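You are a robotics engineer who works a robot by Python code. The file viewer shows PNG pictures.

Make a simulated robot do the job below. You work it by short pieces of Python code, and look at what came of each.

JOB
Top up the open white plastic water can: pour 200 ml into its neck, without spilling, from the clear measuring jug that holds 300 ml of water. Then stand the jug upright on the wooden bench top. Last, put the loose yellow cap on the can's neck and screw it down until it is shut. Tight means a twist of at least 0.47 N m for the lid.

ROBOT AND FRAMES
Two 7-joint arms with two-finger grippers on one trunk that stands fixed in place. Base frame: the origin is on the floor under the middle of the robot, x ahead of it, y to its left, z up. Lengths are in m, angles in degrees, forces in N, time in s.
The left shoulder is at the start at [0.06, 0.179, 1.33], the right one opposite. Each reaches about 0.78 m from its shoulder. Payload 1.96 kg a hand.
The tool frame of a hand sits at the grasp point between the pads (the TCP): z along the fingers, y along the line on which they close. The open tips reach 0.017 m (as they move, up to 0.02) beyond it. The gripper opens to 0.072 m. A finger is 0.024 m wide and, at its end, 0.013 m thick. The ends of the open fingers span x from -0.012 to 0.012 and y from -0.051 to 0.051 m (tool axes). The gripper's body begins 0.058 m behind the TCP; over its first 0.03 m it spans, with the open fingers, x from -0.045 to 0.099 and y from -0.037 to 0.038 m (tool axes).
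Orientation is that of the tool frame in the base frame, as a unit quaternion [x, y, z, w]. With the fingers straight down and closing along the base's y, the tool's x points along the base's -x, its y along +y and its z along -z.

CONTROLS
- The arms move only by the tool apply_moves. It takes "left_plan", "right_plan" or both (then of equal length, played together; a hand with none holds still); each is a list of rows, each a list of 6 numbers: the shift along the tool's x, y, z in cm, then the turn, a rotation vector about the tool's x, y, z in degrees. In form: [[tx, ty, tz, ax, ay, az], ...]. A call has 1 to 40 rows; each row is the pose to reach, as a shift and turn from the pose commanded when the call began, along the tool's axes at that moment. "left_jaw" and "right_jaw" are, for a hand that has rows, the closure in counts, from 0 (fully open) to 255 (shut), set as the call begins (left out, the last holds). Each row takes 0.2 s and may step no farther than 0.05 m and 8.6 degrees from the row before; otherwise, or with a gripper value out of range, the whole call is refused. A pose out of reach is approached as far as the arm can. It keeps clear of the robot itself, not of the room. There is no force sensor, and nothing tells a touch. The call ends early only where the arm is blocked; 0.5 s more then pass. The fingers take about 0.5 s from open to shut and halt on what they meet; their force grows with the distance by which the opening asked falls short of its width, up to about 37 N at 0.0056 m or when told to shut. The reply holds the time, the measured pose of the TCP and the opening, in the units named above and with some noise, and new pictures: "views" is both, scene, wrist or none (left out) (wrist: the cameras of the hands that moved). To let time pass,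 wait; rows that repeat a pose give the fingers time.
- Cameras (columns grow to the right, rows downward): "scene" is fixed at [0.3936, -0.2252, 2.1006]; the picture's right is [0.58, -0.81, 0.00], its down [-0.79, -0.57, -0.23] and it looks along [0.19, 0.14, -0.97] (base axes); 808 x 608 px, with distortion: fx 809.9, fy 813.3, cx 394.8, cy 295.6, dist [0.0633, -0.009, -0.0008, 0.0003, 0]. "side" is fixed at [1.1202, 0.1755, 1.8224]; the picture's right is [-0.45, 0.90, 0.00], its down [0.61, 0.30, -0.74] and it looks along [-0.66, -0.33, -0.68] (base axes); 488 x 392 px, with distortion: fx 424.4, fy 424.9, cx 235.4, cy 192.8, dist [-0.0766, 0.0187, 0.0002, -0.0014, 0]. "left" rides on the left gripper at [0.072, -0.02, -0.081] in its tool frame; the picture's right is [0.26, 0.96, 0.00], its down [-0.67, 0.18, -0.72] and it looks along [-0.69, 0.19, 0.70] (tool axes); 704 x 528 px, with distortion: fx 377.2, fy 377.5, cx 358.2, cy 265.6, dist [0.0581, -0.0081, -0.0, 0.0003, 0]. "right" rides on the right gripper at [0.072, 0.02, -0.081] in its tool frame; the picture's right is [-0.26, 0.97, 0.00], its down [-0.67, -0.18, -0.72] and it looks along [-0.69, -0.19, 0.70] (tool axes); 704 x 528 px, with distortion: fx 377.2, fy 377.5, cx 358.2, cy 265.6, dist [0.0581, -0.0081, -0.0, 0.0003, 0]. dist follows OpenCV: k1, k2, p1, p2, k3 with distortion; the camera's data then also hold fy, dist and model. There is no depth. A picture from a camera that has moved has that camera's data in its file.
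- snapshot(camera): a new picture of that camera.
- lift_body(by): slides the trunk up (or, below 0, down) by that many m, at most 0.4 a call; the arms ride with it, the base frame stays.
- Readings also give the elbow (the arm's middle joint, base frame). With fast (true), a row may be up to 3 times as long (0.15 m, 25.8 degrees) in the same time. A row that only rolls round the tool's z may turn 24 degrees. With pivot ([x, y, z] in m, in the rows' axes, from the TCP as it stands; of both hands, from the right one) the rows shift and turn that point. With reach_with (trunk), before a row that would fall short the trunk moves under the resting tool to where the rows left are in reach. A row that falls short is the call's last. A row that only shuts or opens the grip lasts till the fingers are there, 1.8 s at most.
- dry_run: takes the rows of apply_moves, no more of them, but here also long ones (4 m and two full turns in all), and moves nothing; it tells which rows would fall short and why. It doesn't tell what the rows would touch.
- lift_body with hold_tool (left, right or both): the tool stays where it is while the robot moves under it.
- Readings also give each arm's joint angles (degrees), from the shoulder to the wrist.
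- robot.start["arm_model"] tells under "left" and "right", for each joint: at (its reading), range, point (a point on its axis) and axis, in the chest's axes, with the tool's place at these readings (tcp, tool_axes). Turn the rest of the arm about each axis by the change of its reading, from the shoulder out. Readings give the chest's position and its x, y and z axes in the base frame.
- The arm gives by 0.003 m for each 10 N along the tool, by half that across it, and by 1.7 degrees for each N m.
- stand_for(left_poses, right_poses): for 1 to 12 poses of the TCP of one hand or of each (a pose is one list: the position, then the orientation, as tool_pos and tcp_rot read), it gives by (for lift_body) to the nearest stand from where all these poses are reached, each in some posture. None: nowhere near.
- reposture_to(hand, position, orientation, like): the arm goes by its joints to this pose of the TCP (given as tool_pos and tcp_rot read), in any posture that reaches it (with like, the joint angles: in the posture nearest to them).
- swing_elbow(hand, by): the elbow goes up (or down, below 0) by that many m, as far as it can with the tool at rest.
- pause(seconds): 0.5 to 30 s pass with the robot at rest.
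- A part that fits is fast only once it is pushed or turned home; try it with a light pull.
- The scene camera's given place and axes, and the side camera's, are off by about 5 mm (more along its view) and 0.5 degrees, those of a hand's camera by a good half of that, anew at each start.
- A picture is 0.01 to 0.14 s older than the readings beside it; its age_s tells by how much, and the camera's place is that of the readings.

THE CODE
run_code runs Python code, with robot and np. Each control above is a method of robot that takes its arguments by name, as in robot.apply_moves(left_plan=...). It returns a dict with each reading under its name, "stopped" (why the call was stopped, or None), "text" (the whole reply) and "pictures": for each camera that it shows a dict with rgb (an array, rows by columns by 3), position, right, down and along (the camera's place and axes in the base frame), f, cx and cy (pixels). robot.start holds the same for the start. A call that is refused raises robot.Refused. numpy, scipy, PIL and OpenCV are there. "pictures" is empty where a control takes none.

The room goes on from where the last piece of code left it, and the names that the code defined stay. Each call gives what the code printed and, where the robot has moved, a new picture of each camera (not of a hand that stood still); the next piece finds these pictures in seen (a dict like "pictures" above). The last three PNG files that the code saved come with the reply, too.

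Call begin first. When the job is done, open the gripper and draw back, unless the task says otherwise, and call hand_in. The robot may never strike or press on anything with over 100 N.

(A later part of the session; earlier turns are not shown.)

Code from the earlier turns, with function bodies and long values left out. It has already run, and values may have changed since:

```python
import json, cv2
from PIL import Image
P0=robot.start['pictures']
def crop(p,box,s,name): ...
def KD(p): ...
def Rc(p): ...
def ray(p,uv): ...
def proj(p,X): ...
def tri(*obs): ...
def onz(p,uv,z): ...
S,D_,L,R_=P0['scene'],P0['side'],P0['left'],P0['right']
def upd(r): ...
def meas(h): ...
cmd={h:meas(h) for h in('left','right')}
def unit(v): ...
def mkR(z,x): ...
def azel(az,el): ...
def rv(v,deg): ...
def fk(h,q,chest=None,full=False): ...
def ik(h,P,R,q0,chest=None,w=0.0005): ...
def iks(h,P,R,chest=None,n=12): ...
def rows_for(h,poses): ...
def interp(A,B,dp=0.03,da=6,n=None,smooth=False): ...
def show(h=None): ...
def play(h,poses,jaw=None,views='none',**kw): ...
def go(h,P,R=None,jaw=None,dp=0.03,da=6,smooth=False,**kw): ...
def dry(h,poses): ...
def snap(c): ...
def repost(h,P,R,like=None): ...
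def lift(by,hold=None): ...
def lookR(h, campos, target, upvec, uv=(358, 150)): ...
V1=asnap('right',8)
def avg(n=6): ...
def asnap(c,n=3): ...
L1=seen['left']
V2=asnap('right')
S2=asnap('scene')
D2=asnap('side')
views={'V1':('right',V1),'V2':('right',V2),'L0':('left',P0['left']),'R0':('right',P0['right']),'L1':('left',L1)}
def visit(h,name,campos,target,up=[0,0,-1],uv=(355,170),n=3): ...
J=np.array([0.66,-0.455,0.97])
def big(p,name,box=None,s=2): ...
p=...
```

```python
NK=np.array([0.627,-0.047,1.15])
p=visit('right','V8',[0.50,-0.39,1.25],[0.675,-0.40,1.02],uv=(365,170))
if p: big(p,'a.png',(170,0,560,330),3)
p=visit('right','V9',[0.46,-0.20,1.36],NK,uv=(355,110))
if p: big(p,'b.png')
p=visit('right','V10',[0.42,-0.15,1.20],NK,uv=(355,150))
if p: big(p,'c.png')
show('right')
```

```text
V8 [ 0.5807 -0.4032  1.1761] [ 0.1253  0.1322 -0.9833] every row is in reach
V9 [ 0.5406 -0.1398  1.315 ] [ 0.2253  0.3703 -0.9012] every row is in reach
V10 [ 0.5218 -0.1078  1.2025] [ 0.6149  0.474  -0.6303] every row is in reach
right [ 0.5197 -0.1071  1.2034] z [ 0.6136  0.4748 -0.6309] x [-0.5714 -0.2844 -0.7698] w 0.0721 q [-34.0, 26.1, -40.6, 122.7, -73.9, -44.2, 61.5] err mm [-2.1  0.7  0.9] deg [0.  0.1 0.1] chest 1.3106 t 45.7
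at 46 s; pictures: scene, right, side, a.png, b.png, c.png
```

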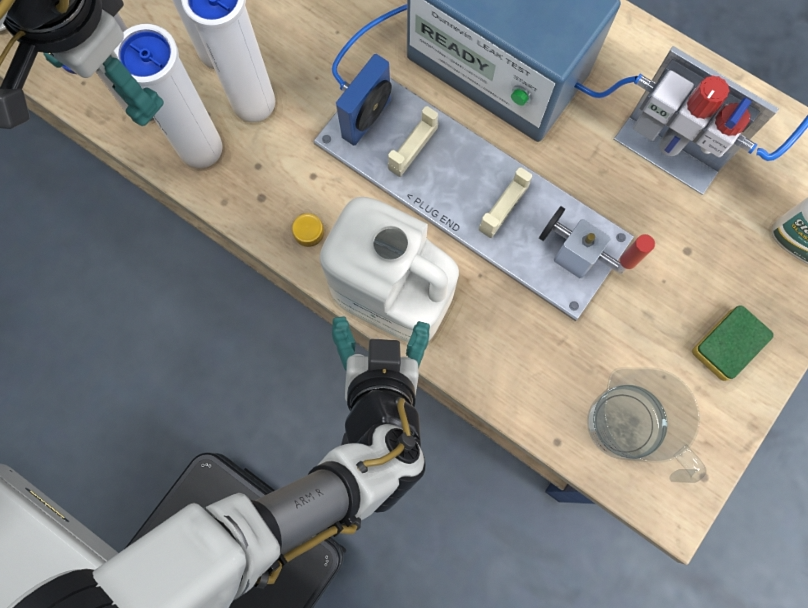

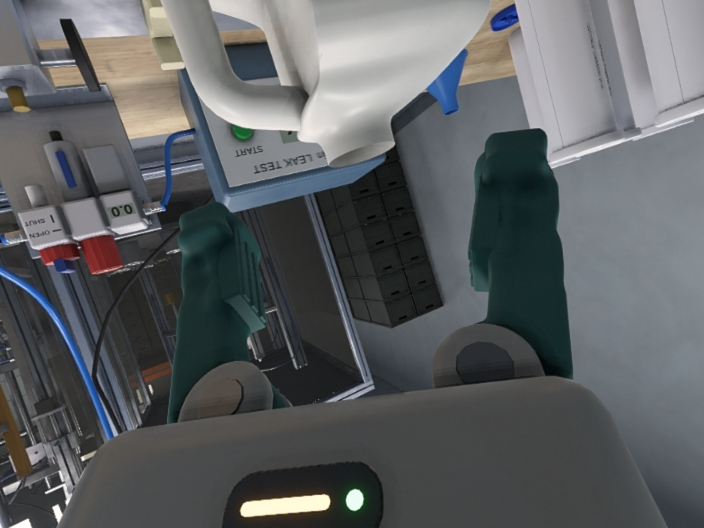

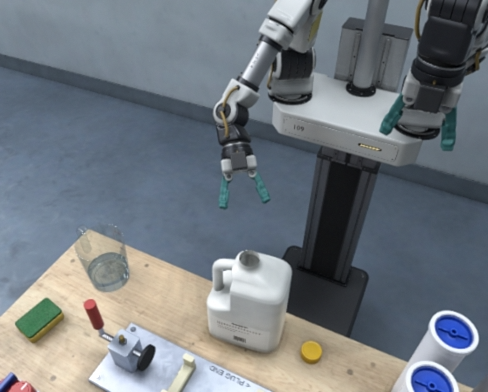

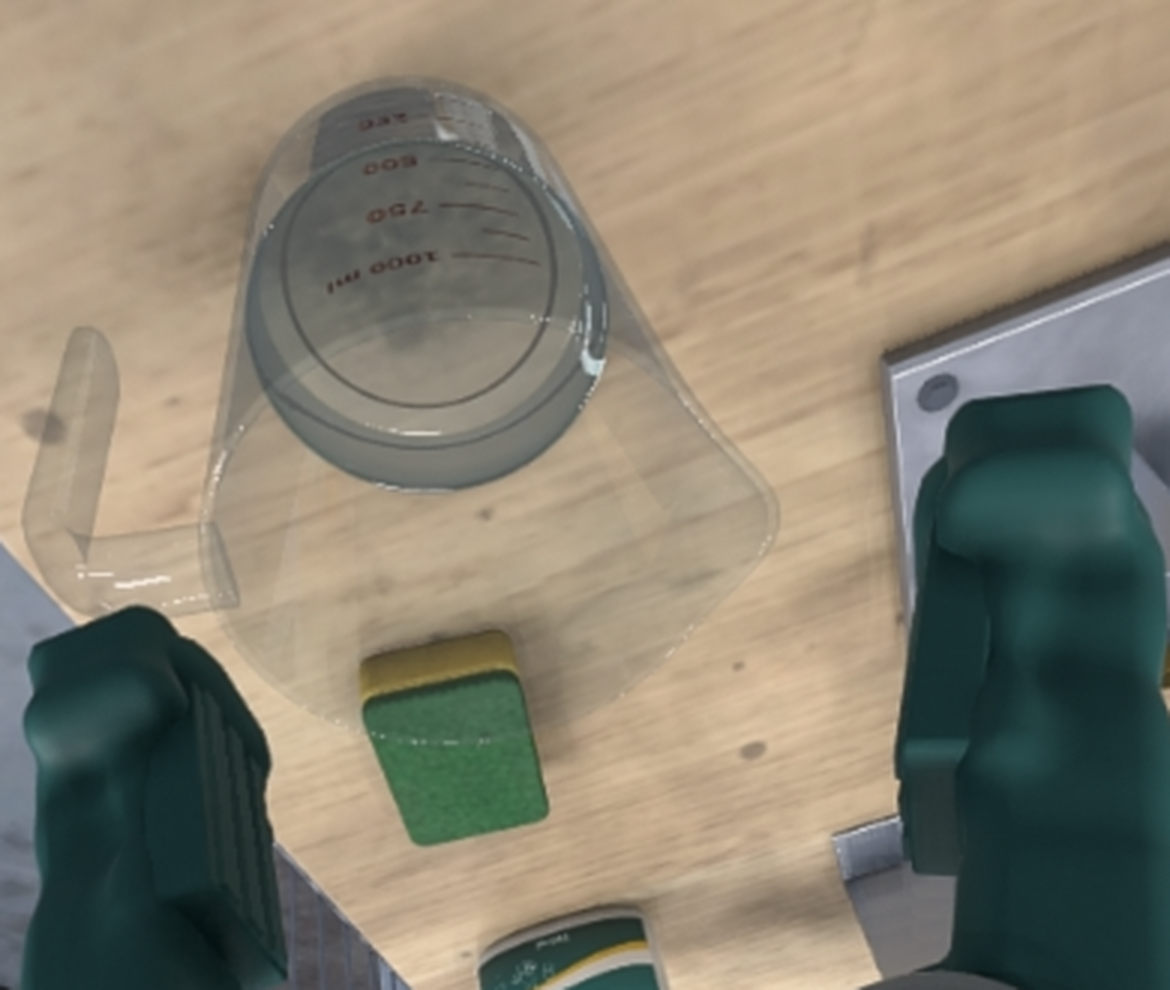

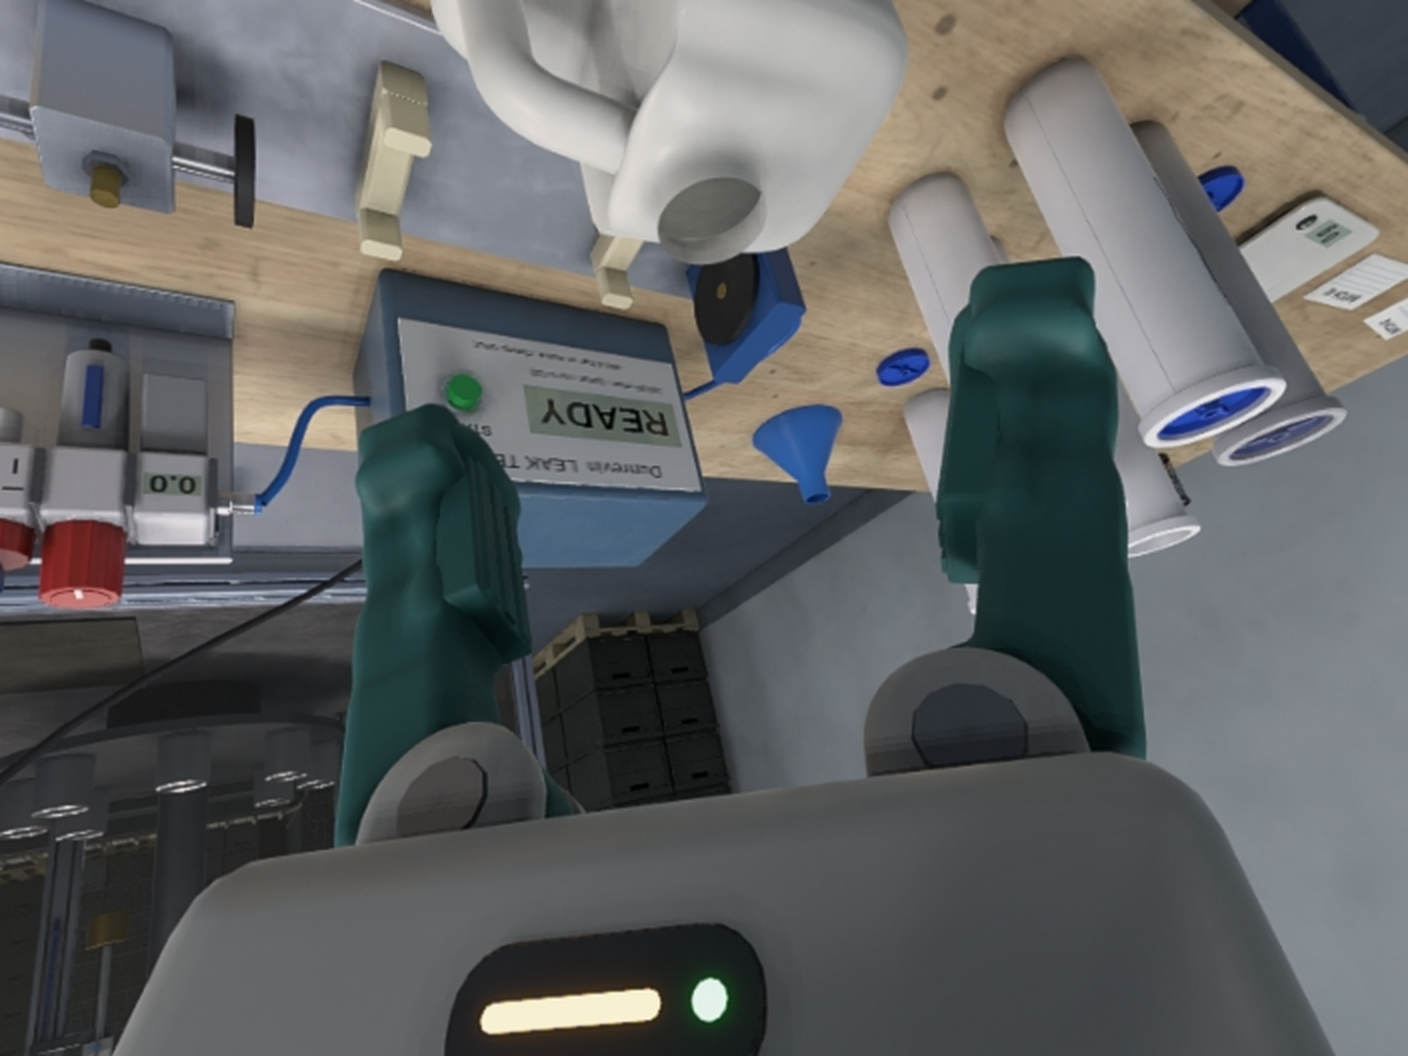

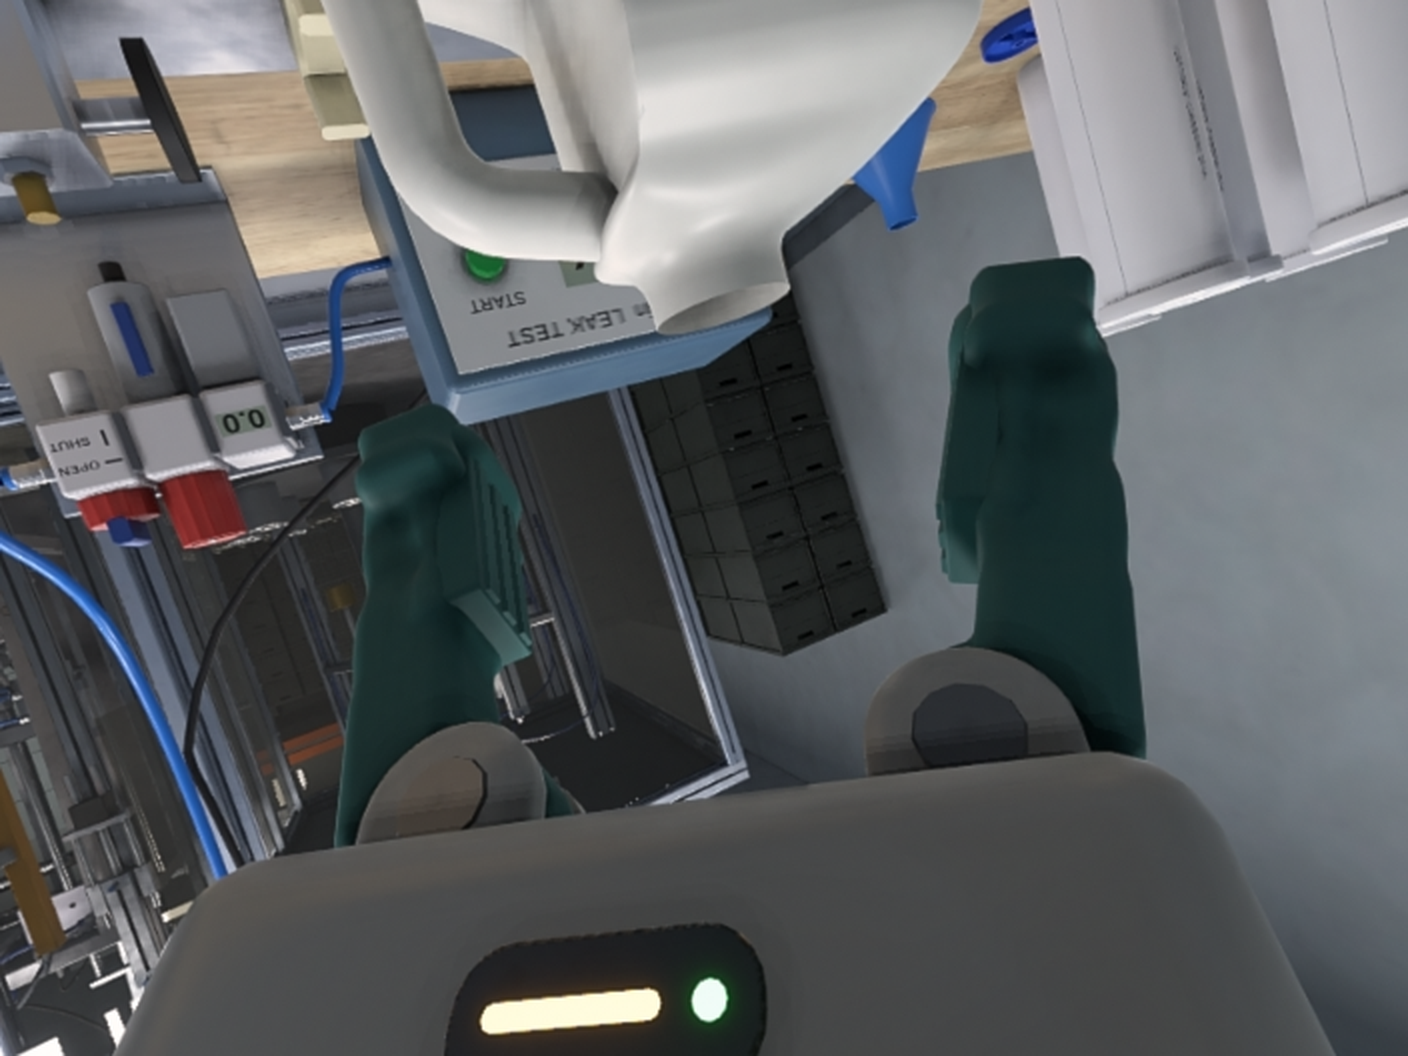

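```python
go('right',cmd['right'][0]+[-0.06,-0.05,0.04])
p=visit('right','V11',[0.40,-0.33,1.28],[0.70,-0.20,0.92],uv=(355,150))
CP=np.array([0.632,0.118,0.905])
go('left',cmd['left'][0]+[-0.04,-0.02,-0.08])
p=visit('left','L2',[0.47,0.08,1.37],NK,uv=(350,120))
if p: big(p,'a.png')
p=visit('left','L3',[0.42,0.06,1.21],NK,uv=(350,170))
if p: big(p,'b.png')
show()
```

```text
V11 [ 0.4864 -0.3008  1.2181] [ 0.1725  0.2387 -0.9556] every row is in reach
L2 [0.5509 0.0301 1.3143] [ 0.1823 -0.2719 -0.9449] every row is in reach
L3 [0.5215 0.0177 1.2019] [ 0.5594 -0.439  -0.703 ] every row is in reach
left [0.5192 0.0192 1.2043] z [ 0.5575 -0.4412 -0.7033] x [-0.6273  0.331  -0.7049] w 0.0721 q [52.6, 69.2, 85.2, 118.1, 77.5, -37.3, -131.2] err mm [-2.3  1.5  2.4] deg [ 0.1 -0.1 -0.4] chest 1.3094 t 55.2
right [ 0.4859 -0.2999  1.2187] z [ 0.1698  0.235  -0.957 ] x [-0.8889 -0.3827 -0.2517] w 0.0721 q [-20.0, 36.8, -56.1, 98.6, -128.1, -67.5, 101.2] err mm [-0.5  0.9  0.6] deg [-0.2  0.2 -0.2] chest 1.3094 t 55.2
at 55 s; pictures: scene, right, left, side, a.png, b.png
```

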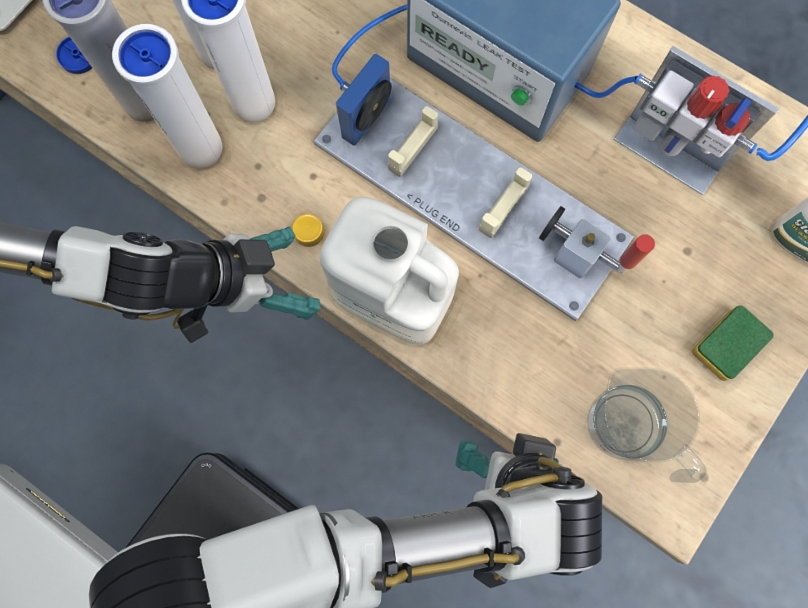

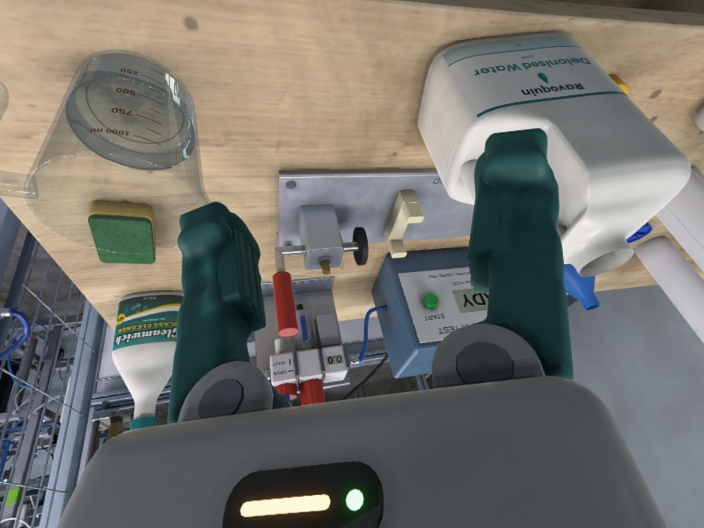

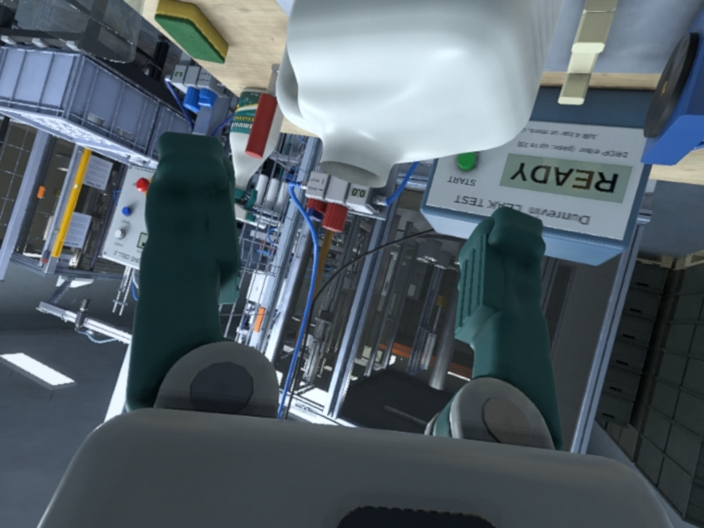

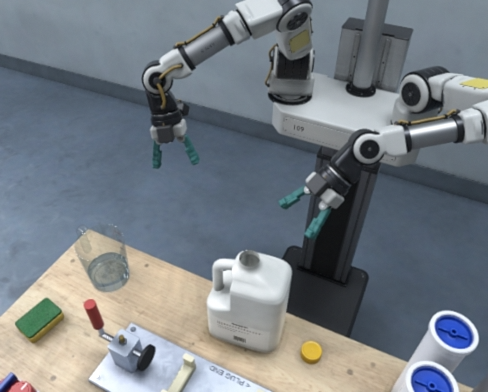

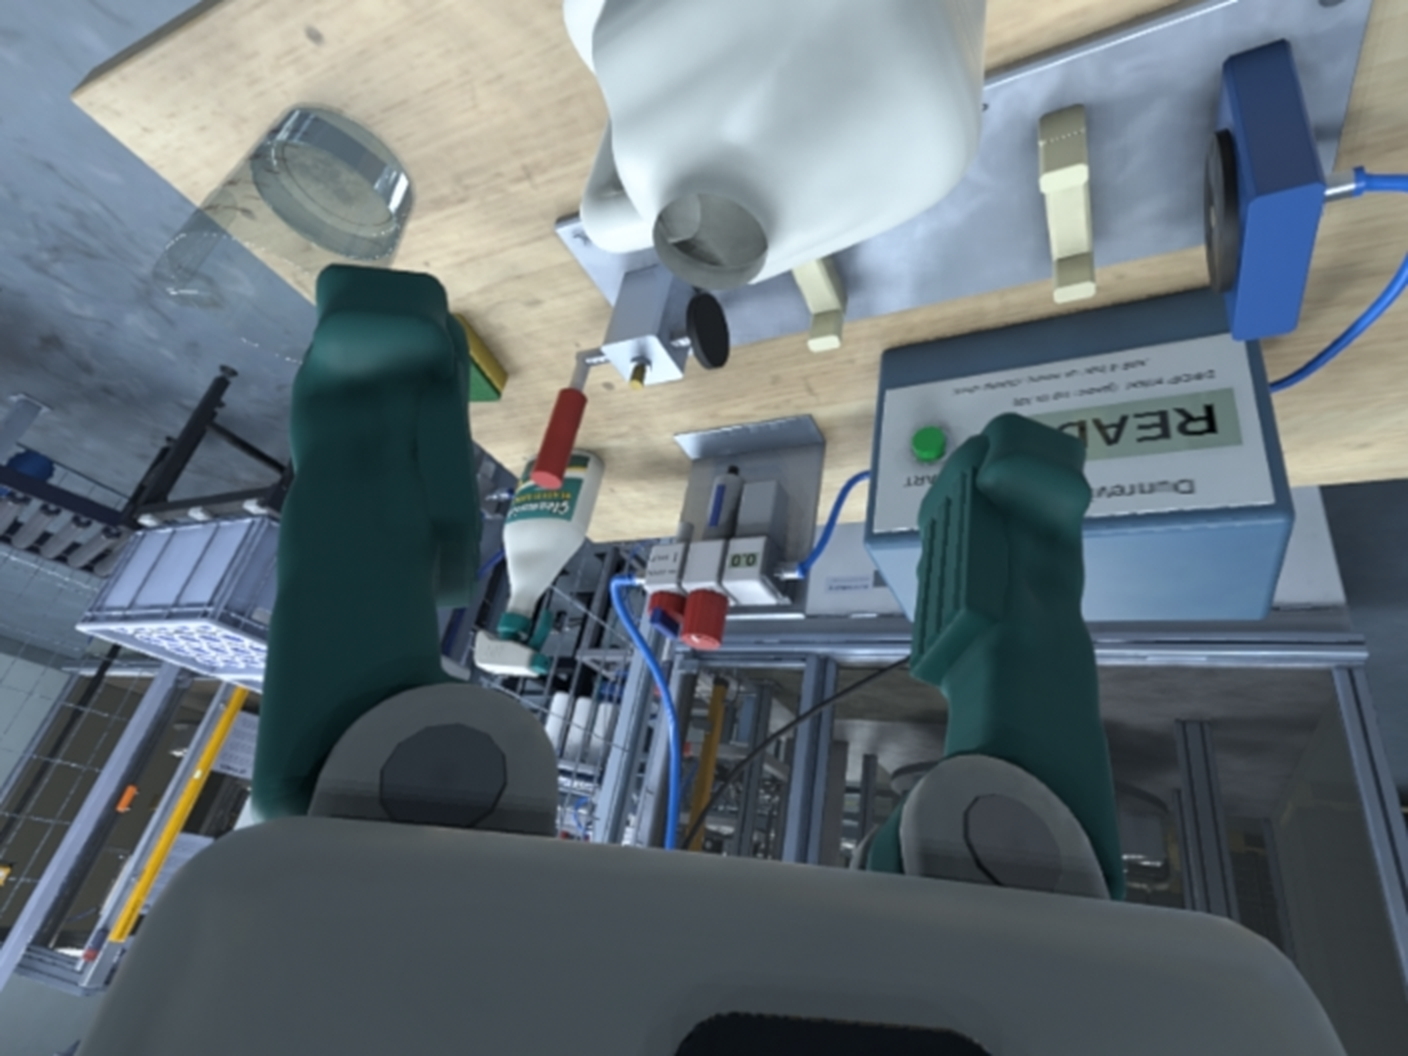

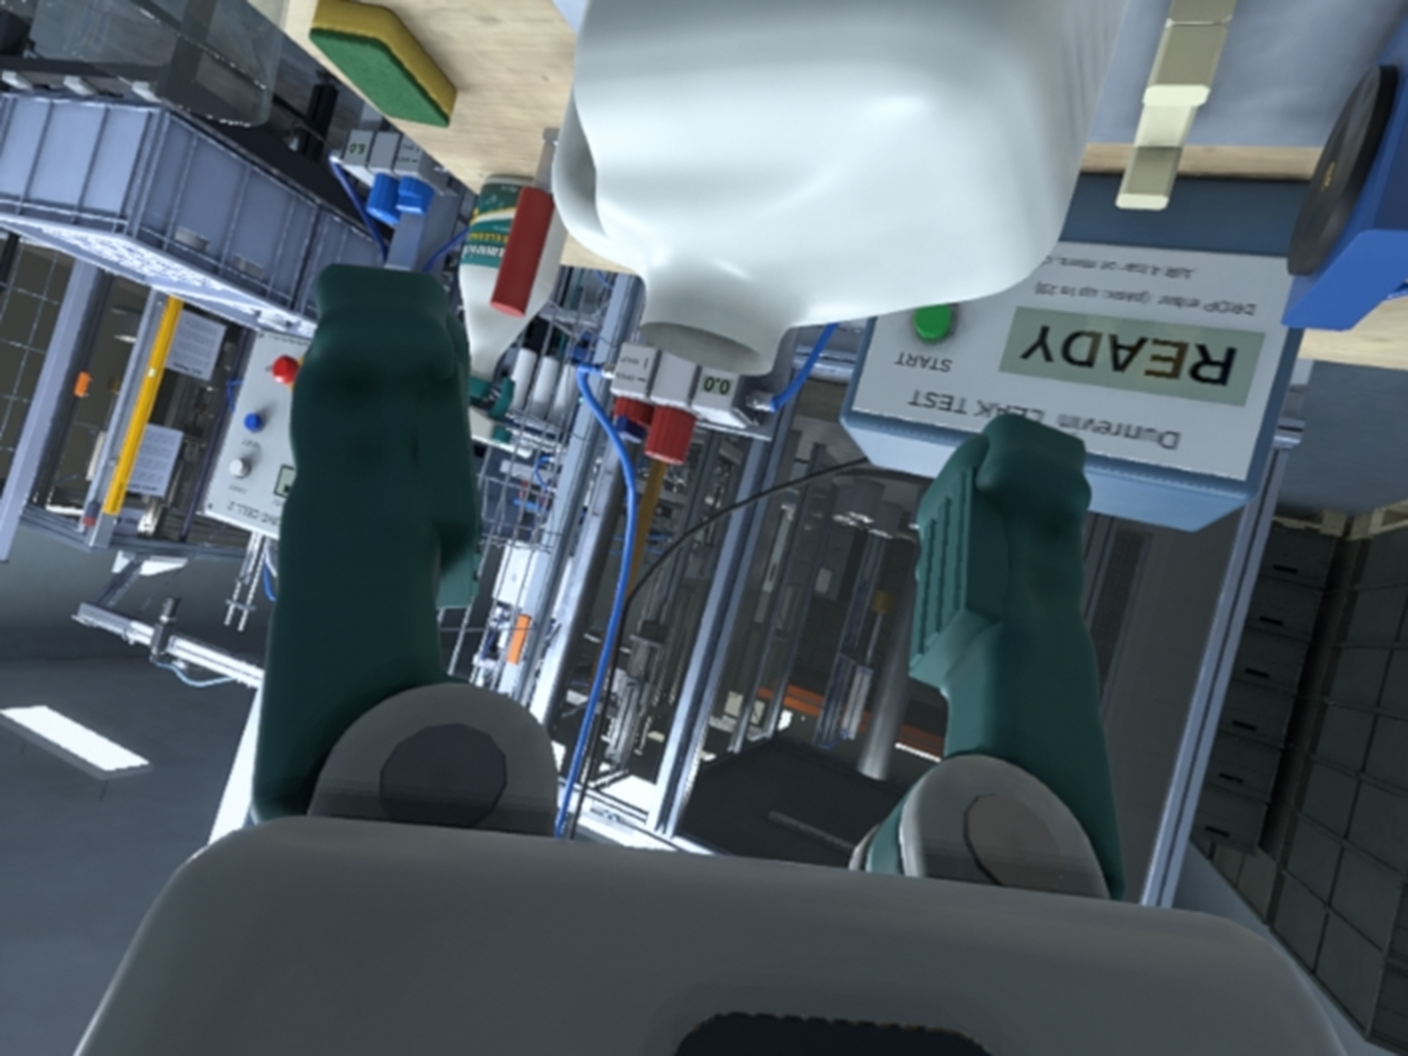

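```python
go('left',cmd['left'][0]+[-0.05,0.06,0.0])
p=visit('left','L4',[0.43,0.14,1.18],CP,uv=(350,150))
if p: big(p,'a.png')
p=visit('left','L5',[0.45,0.16,1.02],CP,uv=(350,130))
if p: big(p,'b.png')
p=visit('left','L6',[0.43,0.16,0.96],CP+[0,-0.02,0],uv=(330,90))
if p: big(p,'c.png')
show()
```

```text
L4 [0.5139 0.1412 1.1086] [ 0.1312 -0.1327 -0.9824] every row is in reach
L5 [0.5552 0.1475 0.9897] [ 0.503  -0.2223 -0.8352] every row is in reach
L6 [0.5387 0.1451 0.9705] [ 0.7653 -0.2654 -0.5863] every row is in reach
left [0.5379 0.1433 0.9729] z [ 0.7619 -0.2701 -0.5887] x [-0.5624  0.175  -0.8081] w 0.0721 q [66.9, 108.2, 60.6, 107.6, 8.2, -31.3, -109.6] err mm [-0.8 -1.8  2.4] deg [-0.   0.2 -0.3] chest 1.3092 t 63.1
right [ 0.4858 -0.2995  1.2189] z [ 0.1717  0.2354 -0.9566] x [-0.8885 -0.3825 -0.2536] w 0.0721 q [-20.0, 36.9, -56.0, 98.5, -128.0, -67.5, 101.2] err mm [-0.6  1.3  0.8] deg [-0.2  0.1 -0.2] chest 1.3092 t 63.1
at 63 s; pictures: scene, left, side, a.png, b.png, c.png
```

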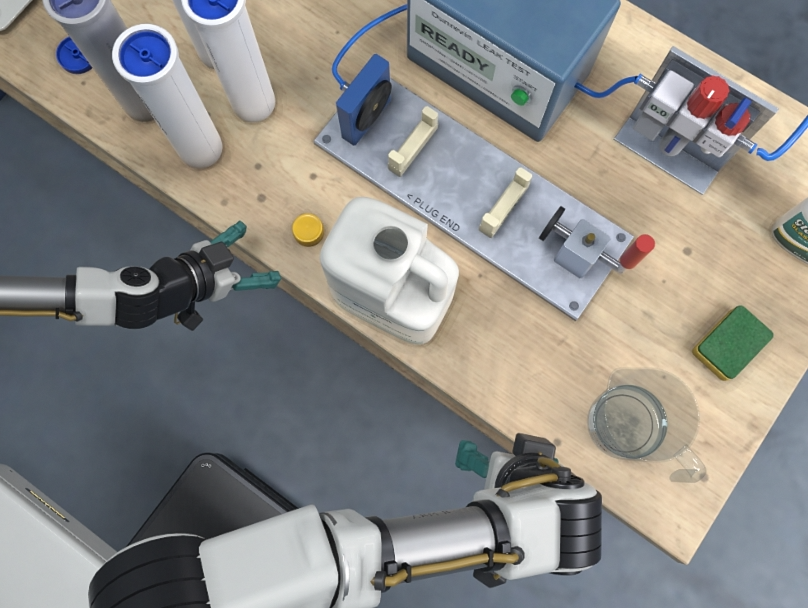

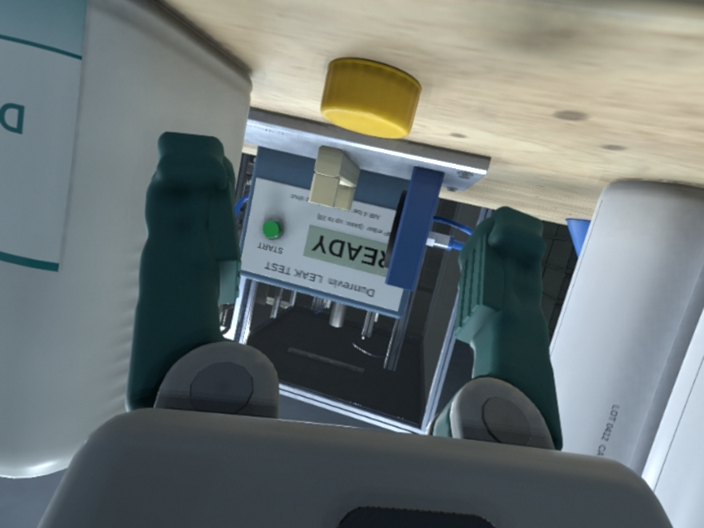

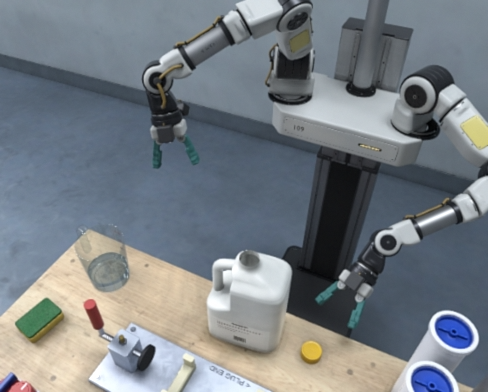

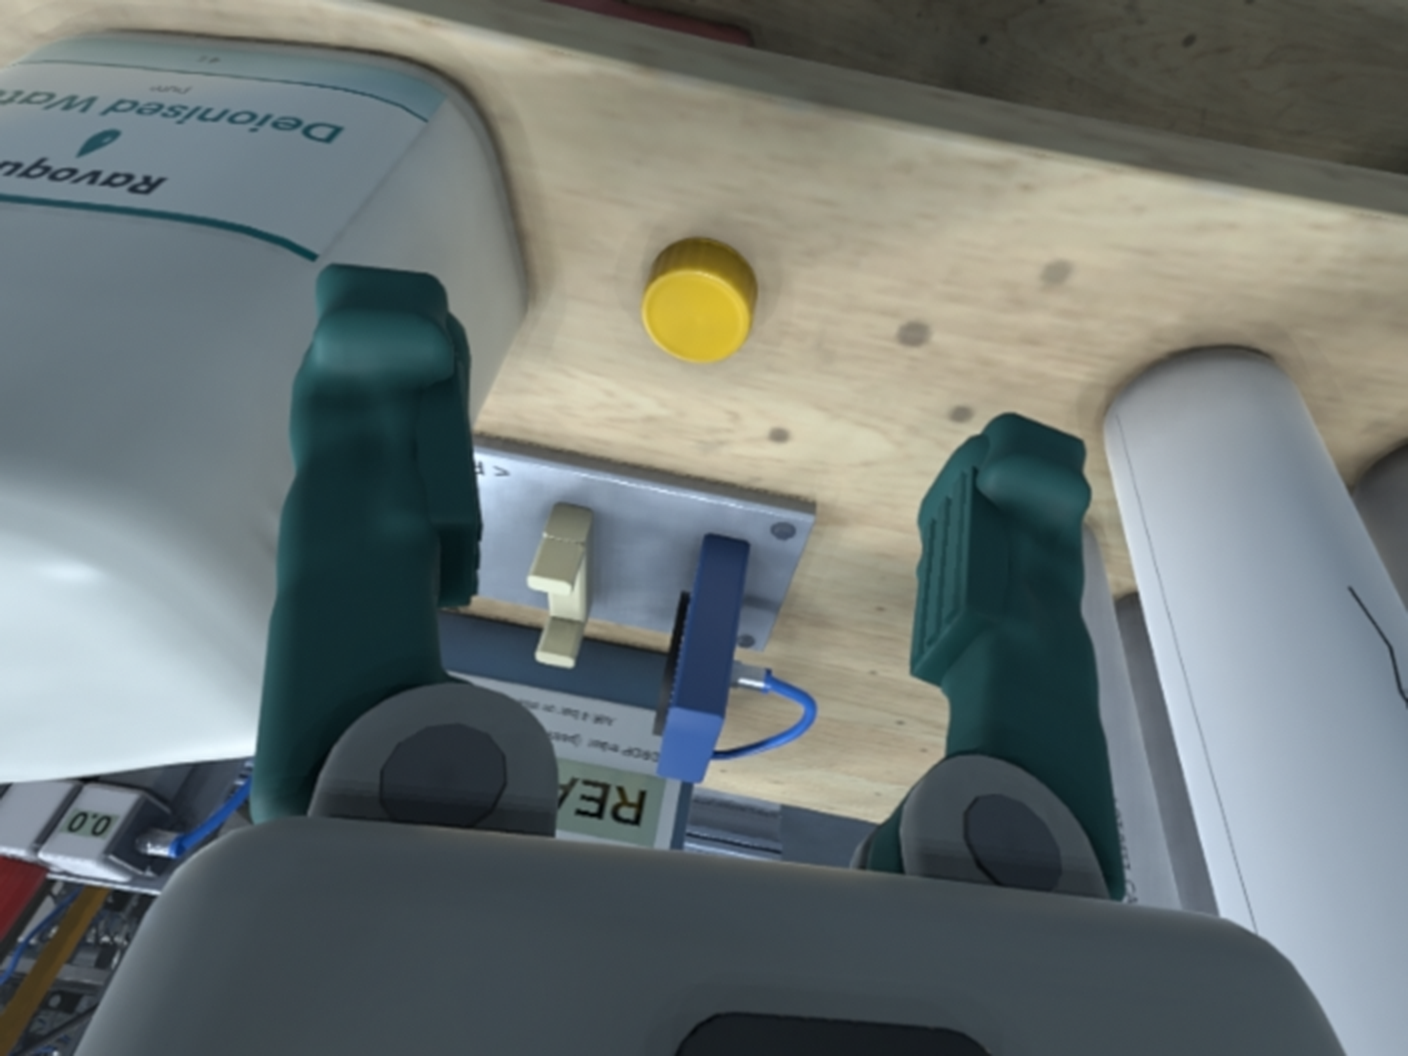

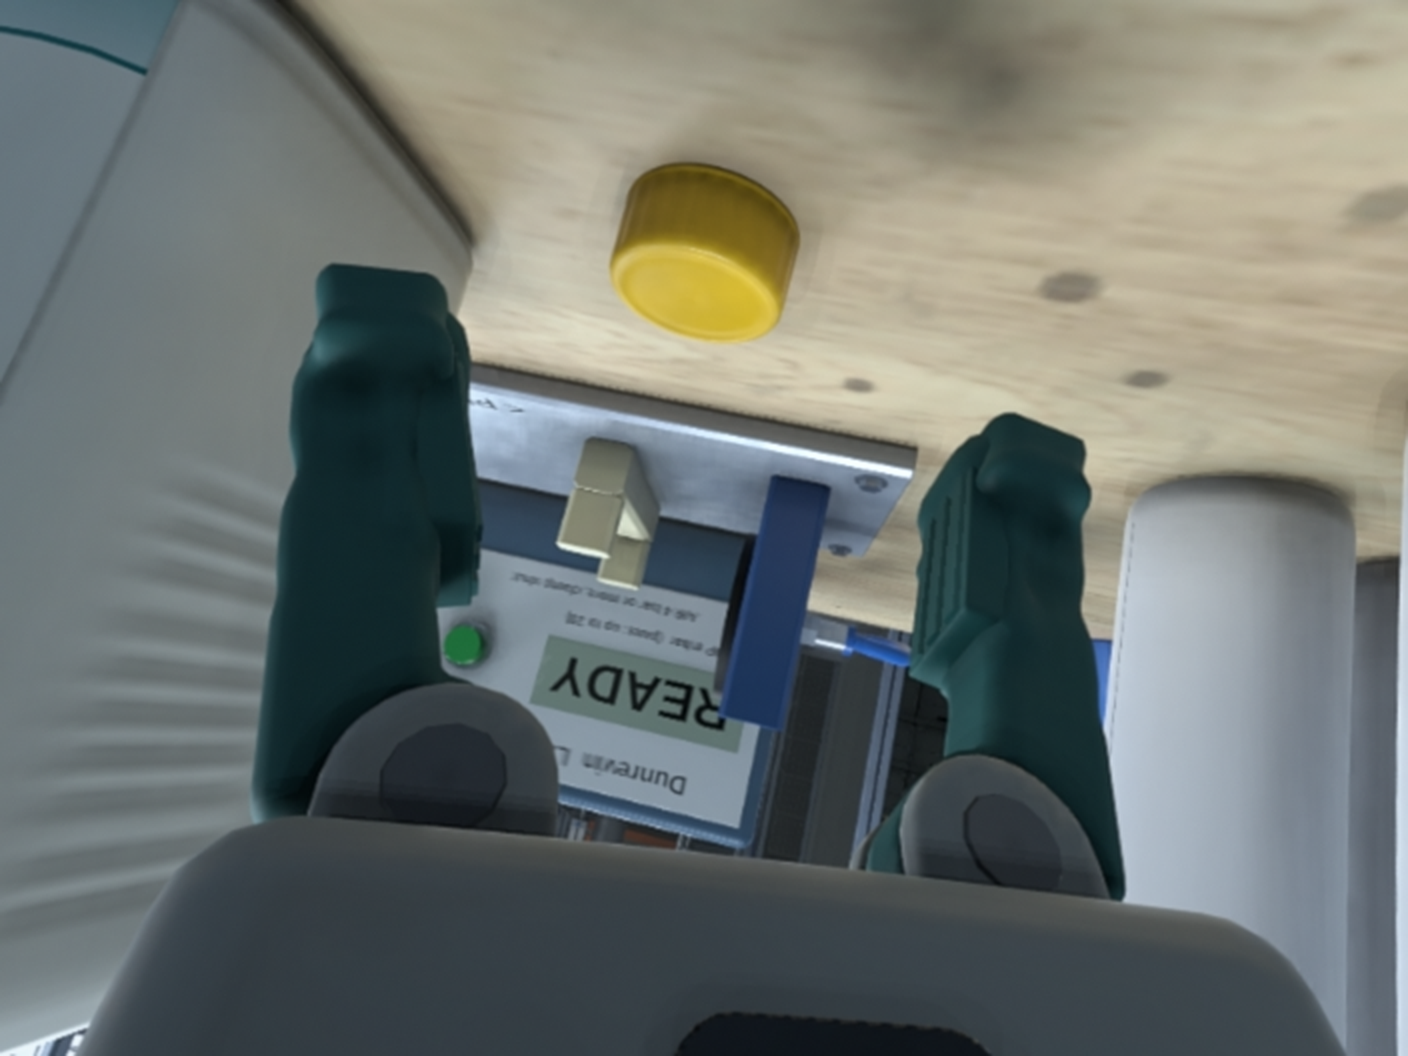

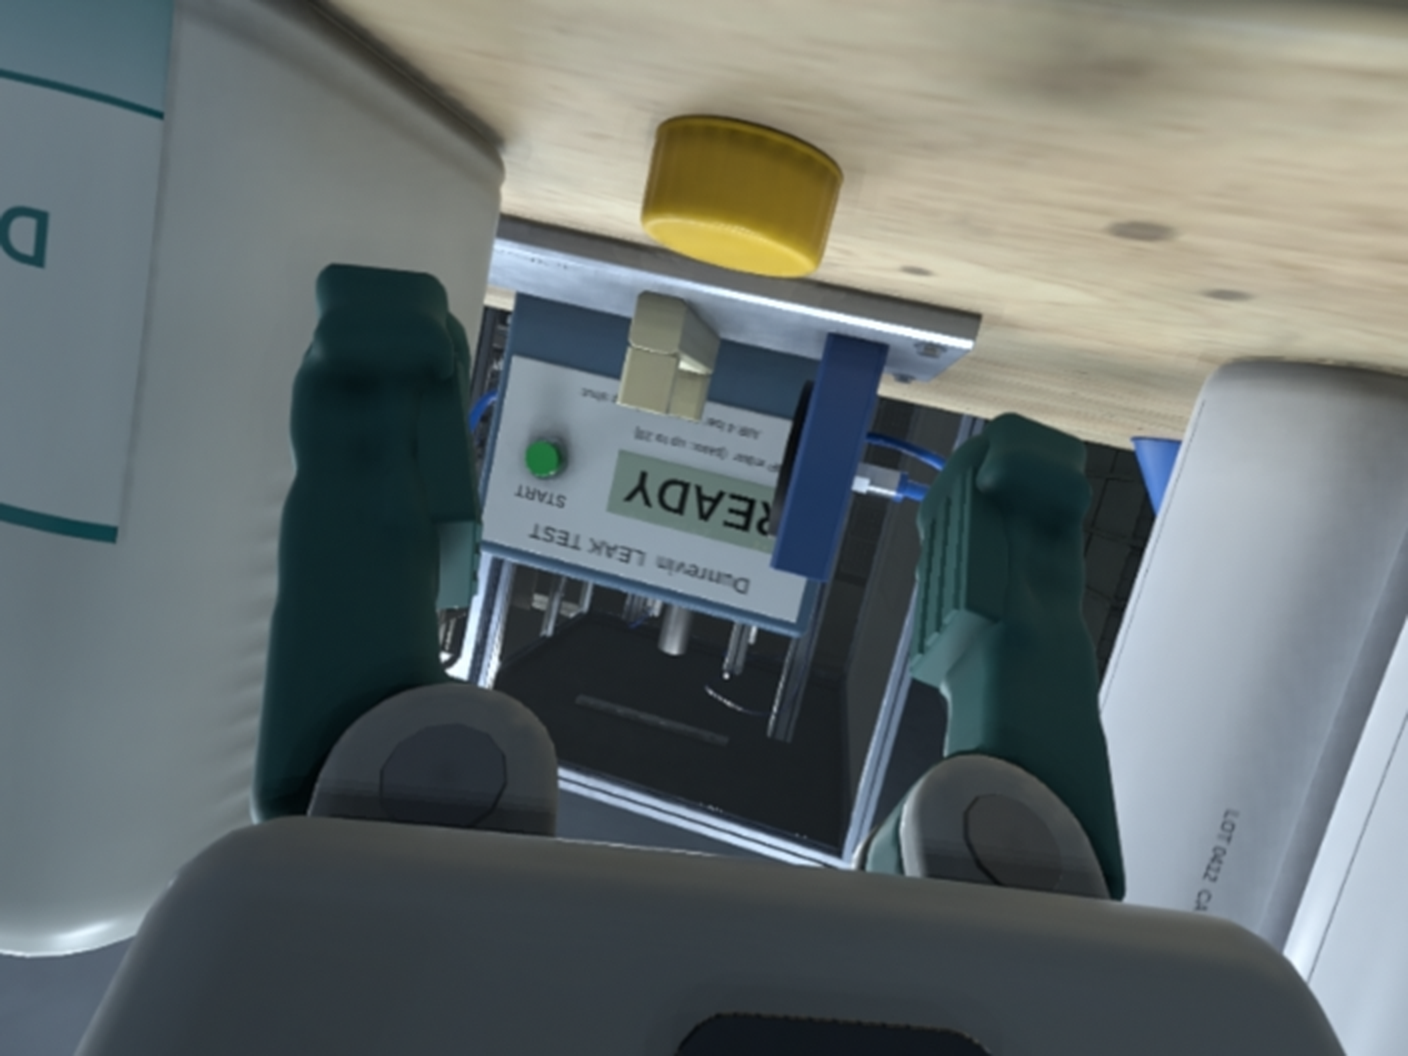

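```python
go('left',[0.44,0.17,1.22])
views['S']=('scene',S2);views['D']=('side',D2);views['S0']=('scene',S)
import pickle; pickle.dump(views,open('views.pkl','wb'))
def gmask(h):
    m=np.full((528,704),255,np.uint8)
    if h=='right': polys=[[(172,205),(222,195),(268,250),(272,335),(290,398),(428,380),(428,335),(466,312),(466,190),(480,125),(552,122),(568,220),(580,372),(615,400),(680,528),(50,528),(90,435),(162,415)]]
    else: polys=[[(154,126),(228,130),(246,190),(246,305),(232,335),(285,370),(285,412),(420,425),(452,380),(450,280),(470,220),(500,200),(550,212),(568,445),(630,458),(680,528),(30,528),(85,415),(120,402),(140,190)]]
    for p in polys: cv2.fillPoly(m,[np.array(p,np.int32)],0)
    return m
sift=cv2.SIFT_create(nfeatures=4000,contrastThreshold=0.015)
feat={}
def getfeat(k):
    c,p=views[k];g=cv2.cvtColor(p['rgb'],cv2.COLOR_RGB2GRAY)
    m=gmask(c) if c in('left','right') else None
    sift_=cv2.SIFT_create(nfeatures=4000,contrastThreshold=0.015,enable_precise_upscale=True)
    kp,de=sift_.detectAndCompute(g,m);de=np.sqrt(de/de.sum(1,keepdims=True))
    uv=np.array([q.pt for q in kp]);K,D=KD(p);n=cv2.undistortPoints(uv[:,None],K,D)[:,0]
    feat[k]=(uv,de,np.c_[n,np.ones(len(n))],np.array([q.size for q in kp]))
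for k in views: getfeat(k)
import itertools
def match(a,b):
    ua,da,na,sa=feat[a];ub,db,nb,sb=feat[b];pa,pb=views[a][1],views[b][1]
    if np.linalg.norm(pa['position']-pb['position'])<0.015:return []
    ra=na@Rc(pa).T;rb=nb@Rc(pb).T;ra/=np.linalg.norm(ra,axis=1)[:,None];rb/=np.linalg.norm(rb,axis=1)[:,None]
    t=unit(pb['position']-pa['position']);nn=np.cross(t,ra);nn/=np.linalg.norm(nn,axis=1)[:,None]
    ep=np.abs(nn@rb.T);d=2-2*da@db.T;d=np.where(ep<0.03,d,9)
    j=np.argsort(d,1)[:,:2];i=np.arange(len(ua));d1=d[i,j[:,0]];d2=d[i,j[:,1]]
    ok=(d1<0.6*d2)&(d1<0.15)&(np.argmin(d,0)[j[:,0]]==i)&(sa<12)&(sb[j[:,0]]<12)
    return [(x,y) for x,y in zip(i[ok],j[ok,0])]
M={}
ks=[k for k in views if k!='S0']
for a,b in itertools.combinations(ks,2):
    m=match(a,b)
    if len(m)>=5:M[a,b]=m
print({k:len(v) for k,v in M.items()})
```

```text
{('V1', 'V2'): 23, ('V1', 'L0'): 6, ('V1', 'R0'): 92, ('V1', 'L1'): 7, ('V1', 'V3'): 27, ('V1', 'V6'): 42, ('V1', 'V4'): 173, ('V1', 'V8'): 56, ('V1', 'V9'): 41, ('V1', 'V10'): 15, ('V1', 'V11'): 53, ('V1', 'L2'): 20, ('V1', 'L3'): 19, ('V1', 'L4'): 12, ('V1', 'L5'): 36, ('V1', 'L6'): 42, ('V1', 'S'): 40, ('V2', 'R0'): 14, ('V2', 'V3'): 168, ('V2', 'V6'): 5, ('V2', 'V4'): 9, ('V2', 'V7'): 31, ('V2', 'V8'): 24, ('V2', 'V10'): 16, ('V2', 'V11'): 11, ('V2', 'L2'): 5, ('V2', 'L3'): 21, ('V2', 'L6'): 8, ('V2', 'S'): 10, ('L0', 'L1'): 251, ('L0', 'V6'): 7, ('L0', 'V9'): 37, ('L0', 'V10'): 6, ('L0', 'V11'): 9, ('L0', 'L2'): 53, ('L0', 'L3'): 15, ('L0', 'L4'): 33, ('L0', 'L5'): 9, ('L0', 'L6'): 11, ('L0', 'S'): 74, ('L0', 'D'): 14, ('R0', 'V3'): 11, ('R0', 'V6'): 33, ('R0', 'V4'): 62, ('R0', 'V7'): 20, ('R0', 'V8'): 59, ('R0', 'V9'): 11, ('R0', 'V10'): 5, ('R0', 'V11'): 51, ('R0', 'L2'): 21, ('R0', 'L3'): 7, ('R0', 'S'): 47, ('R0', 'D'): 10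, ('L1', 'V9'): 43, ('L1', 'V10'): 5, ('L1', 'V11'): 8, ('L1', 'L2'): 55, ('L1', 'L3'): 22, ('L1', 'L4'): 64, ('L1', 'L5'): 5, ('L1', 'L6'): 7, ('L1', 'S'): 80, ('L1', 'D'): 13, ('V3', 'V6'): 14, ('V3', 'V4'): 14, ('V3', 'V7'): 63, ('V3', 'V8'): 30, ('V3', 'V10'): 14, ('V3', 'V11'): 16, ('V3', 'L2'): 11, ('V3', 'L3'): 27, ('V3', 'L6'): 6, ('V3', 'S'): 10, ('V3', 'D'): 7, ('V6', 'V4'): 33, ('V6', 'V7'): 39, ('V6', 'V8'): 71, ('V6', 'V10'): 5, ('V6', 'V11'): 54, ('V6', 'L2'): 27, ('V6', 'L3'): 9, ('V6', 'S'): 41, ('V4', 'V7'): 56, ('V4', 'V8'): 34, ('V4', 'V9'): 21, ('V4', 'V11'): 38, ('V4', 'L2'): 11, ('V4', 'L3'): 11, ('V4', 'L4'): 11, ('V4', 'L5'): 12, ('V4', 'L6'): 16, ('V4', 'S'): 42, ('V4', 'D'): 7, ('V7', 'V8'): 97, ('V7', 'V9'): 5, ('V7', 'V10'): 12, ('V7', 'V11'): 34, ('V7', 'L2'): 12, ('V7', 'L3'): 13, ('V7', 'S'): 29, ('V7', 'D'): 12, ('V8', 'V10'): 10, ('V8', 'V11'): 93, ('V8', 'L2'): 21, ('V8', 'L3'): 9, ('V8', 'S'): 75, ('V8', 'D'): 17, ('V9', 'V10'): 40, ('V9', 'V11'): 26, ('V9', 'L2'): 23, ('V9', 'L3'): 25, ('V9', 'L4'): 13, ('V9', 'L5'): 26, ('V9', 'L6'): 30, ('V9', 'S'): 34, ('V9', 'D'): 5, ('V10', 'V11'): 23, ('V10', 'L2'): 6, ('V10', 'L3'): 32, ('V10', 'L6'): 15, ('V10', 'S'): 8, ('V11', 'L2'): 23, ('V11', 'L3'): 16, ('V11', 'L4'): 8, ('V11', 'L6'): 8, ('V11', 'S'): 70, ('V11', 'D'): 21, ('L2', 'L3'): 116, ('L2', 'L4'): 23, ('L2', 'L5'): 28, ('L2', 'L6'): 30, ('L2', 'S'): 36, ('L2', 'D'): 16, ('L3', 'L4'): 48, ('L3', 'L5'): 66, ('L3', 'L6'): 82, ('L3', 'S'): 15, ('L3', 'D'): 8, ('L4', 'L5'): 43, ('L4', 'L6'): 27, ('L4', 'S'): 42, ('L4', 'D'): 6, ('L5', 'L6'): 109, ('L5', 'S'): 9, ('L6', 'S'): 10, ('S', 'D'): 40}
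at 65 s; pictures: scene, left, side
```

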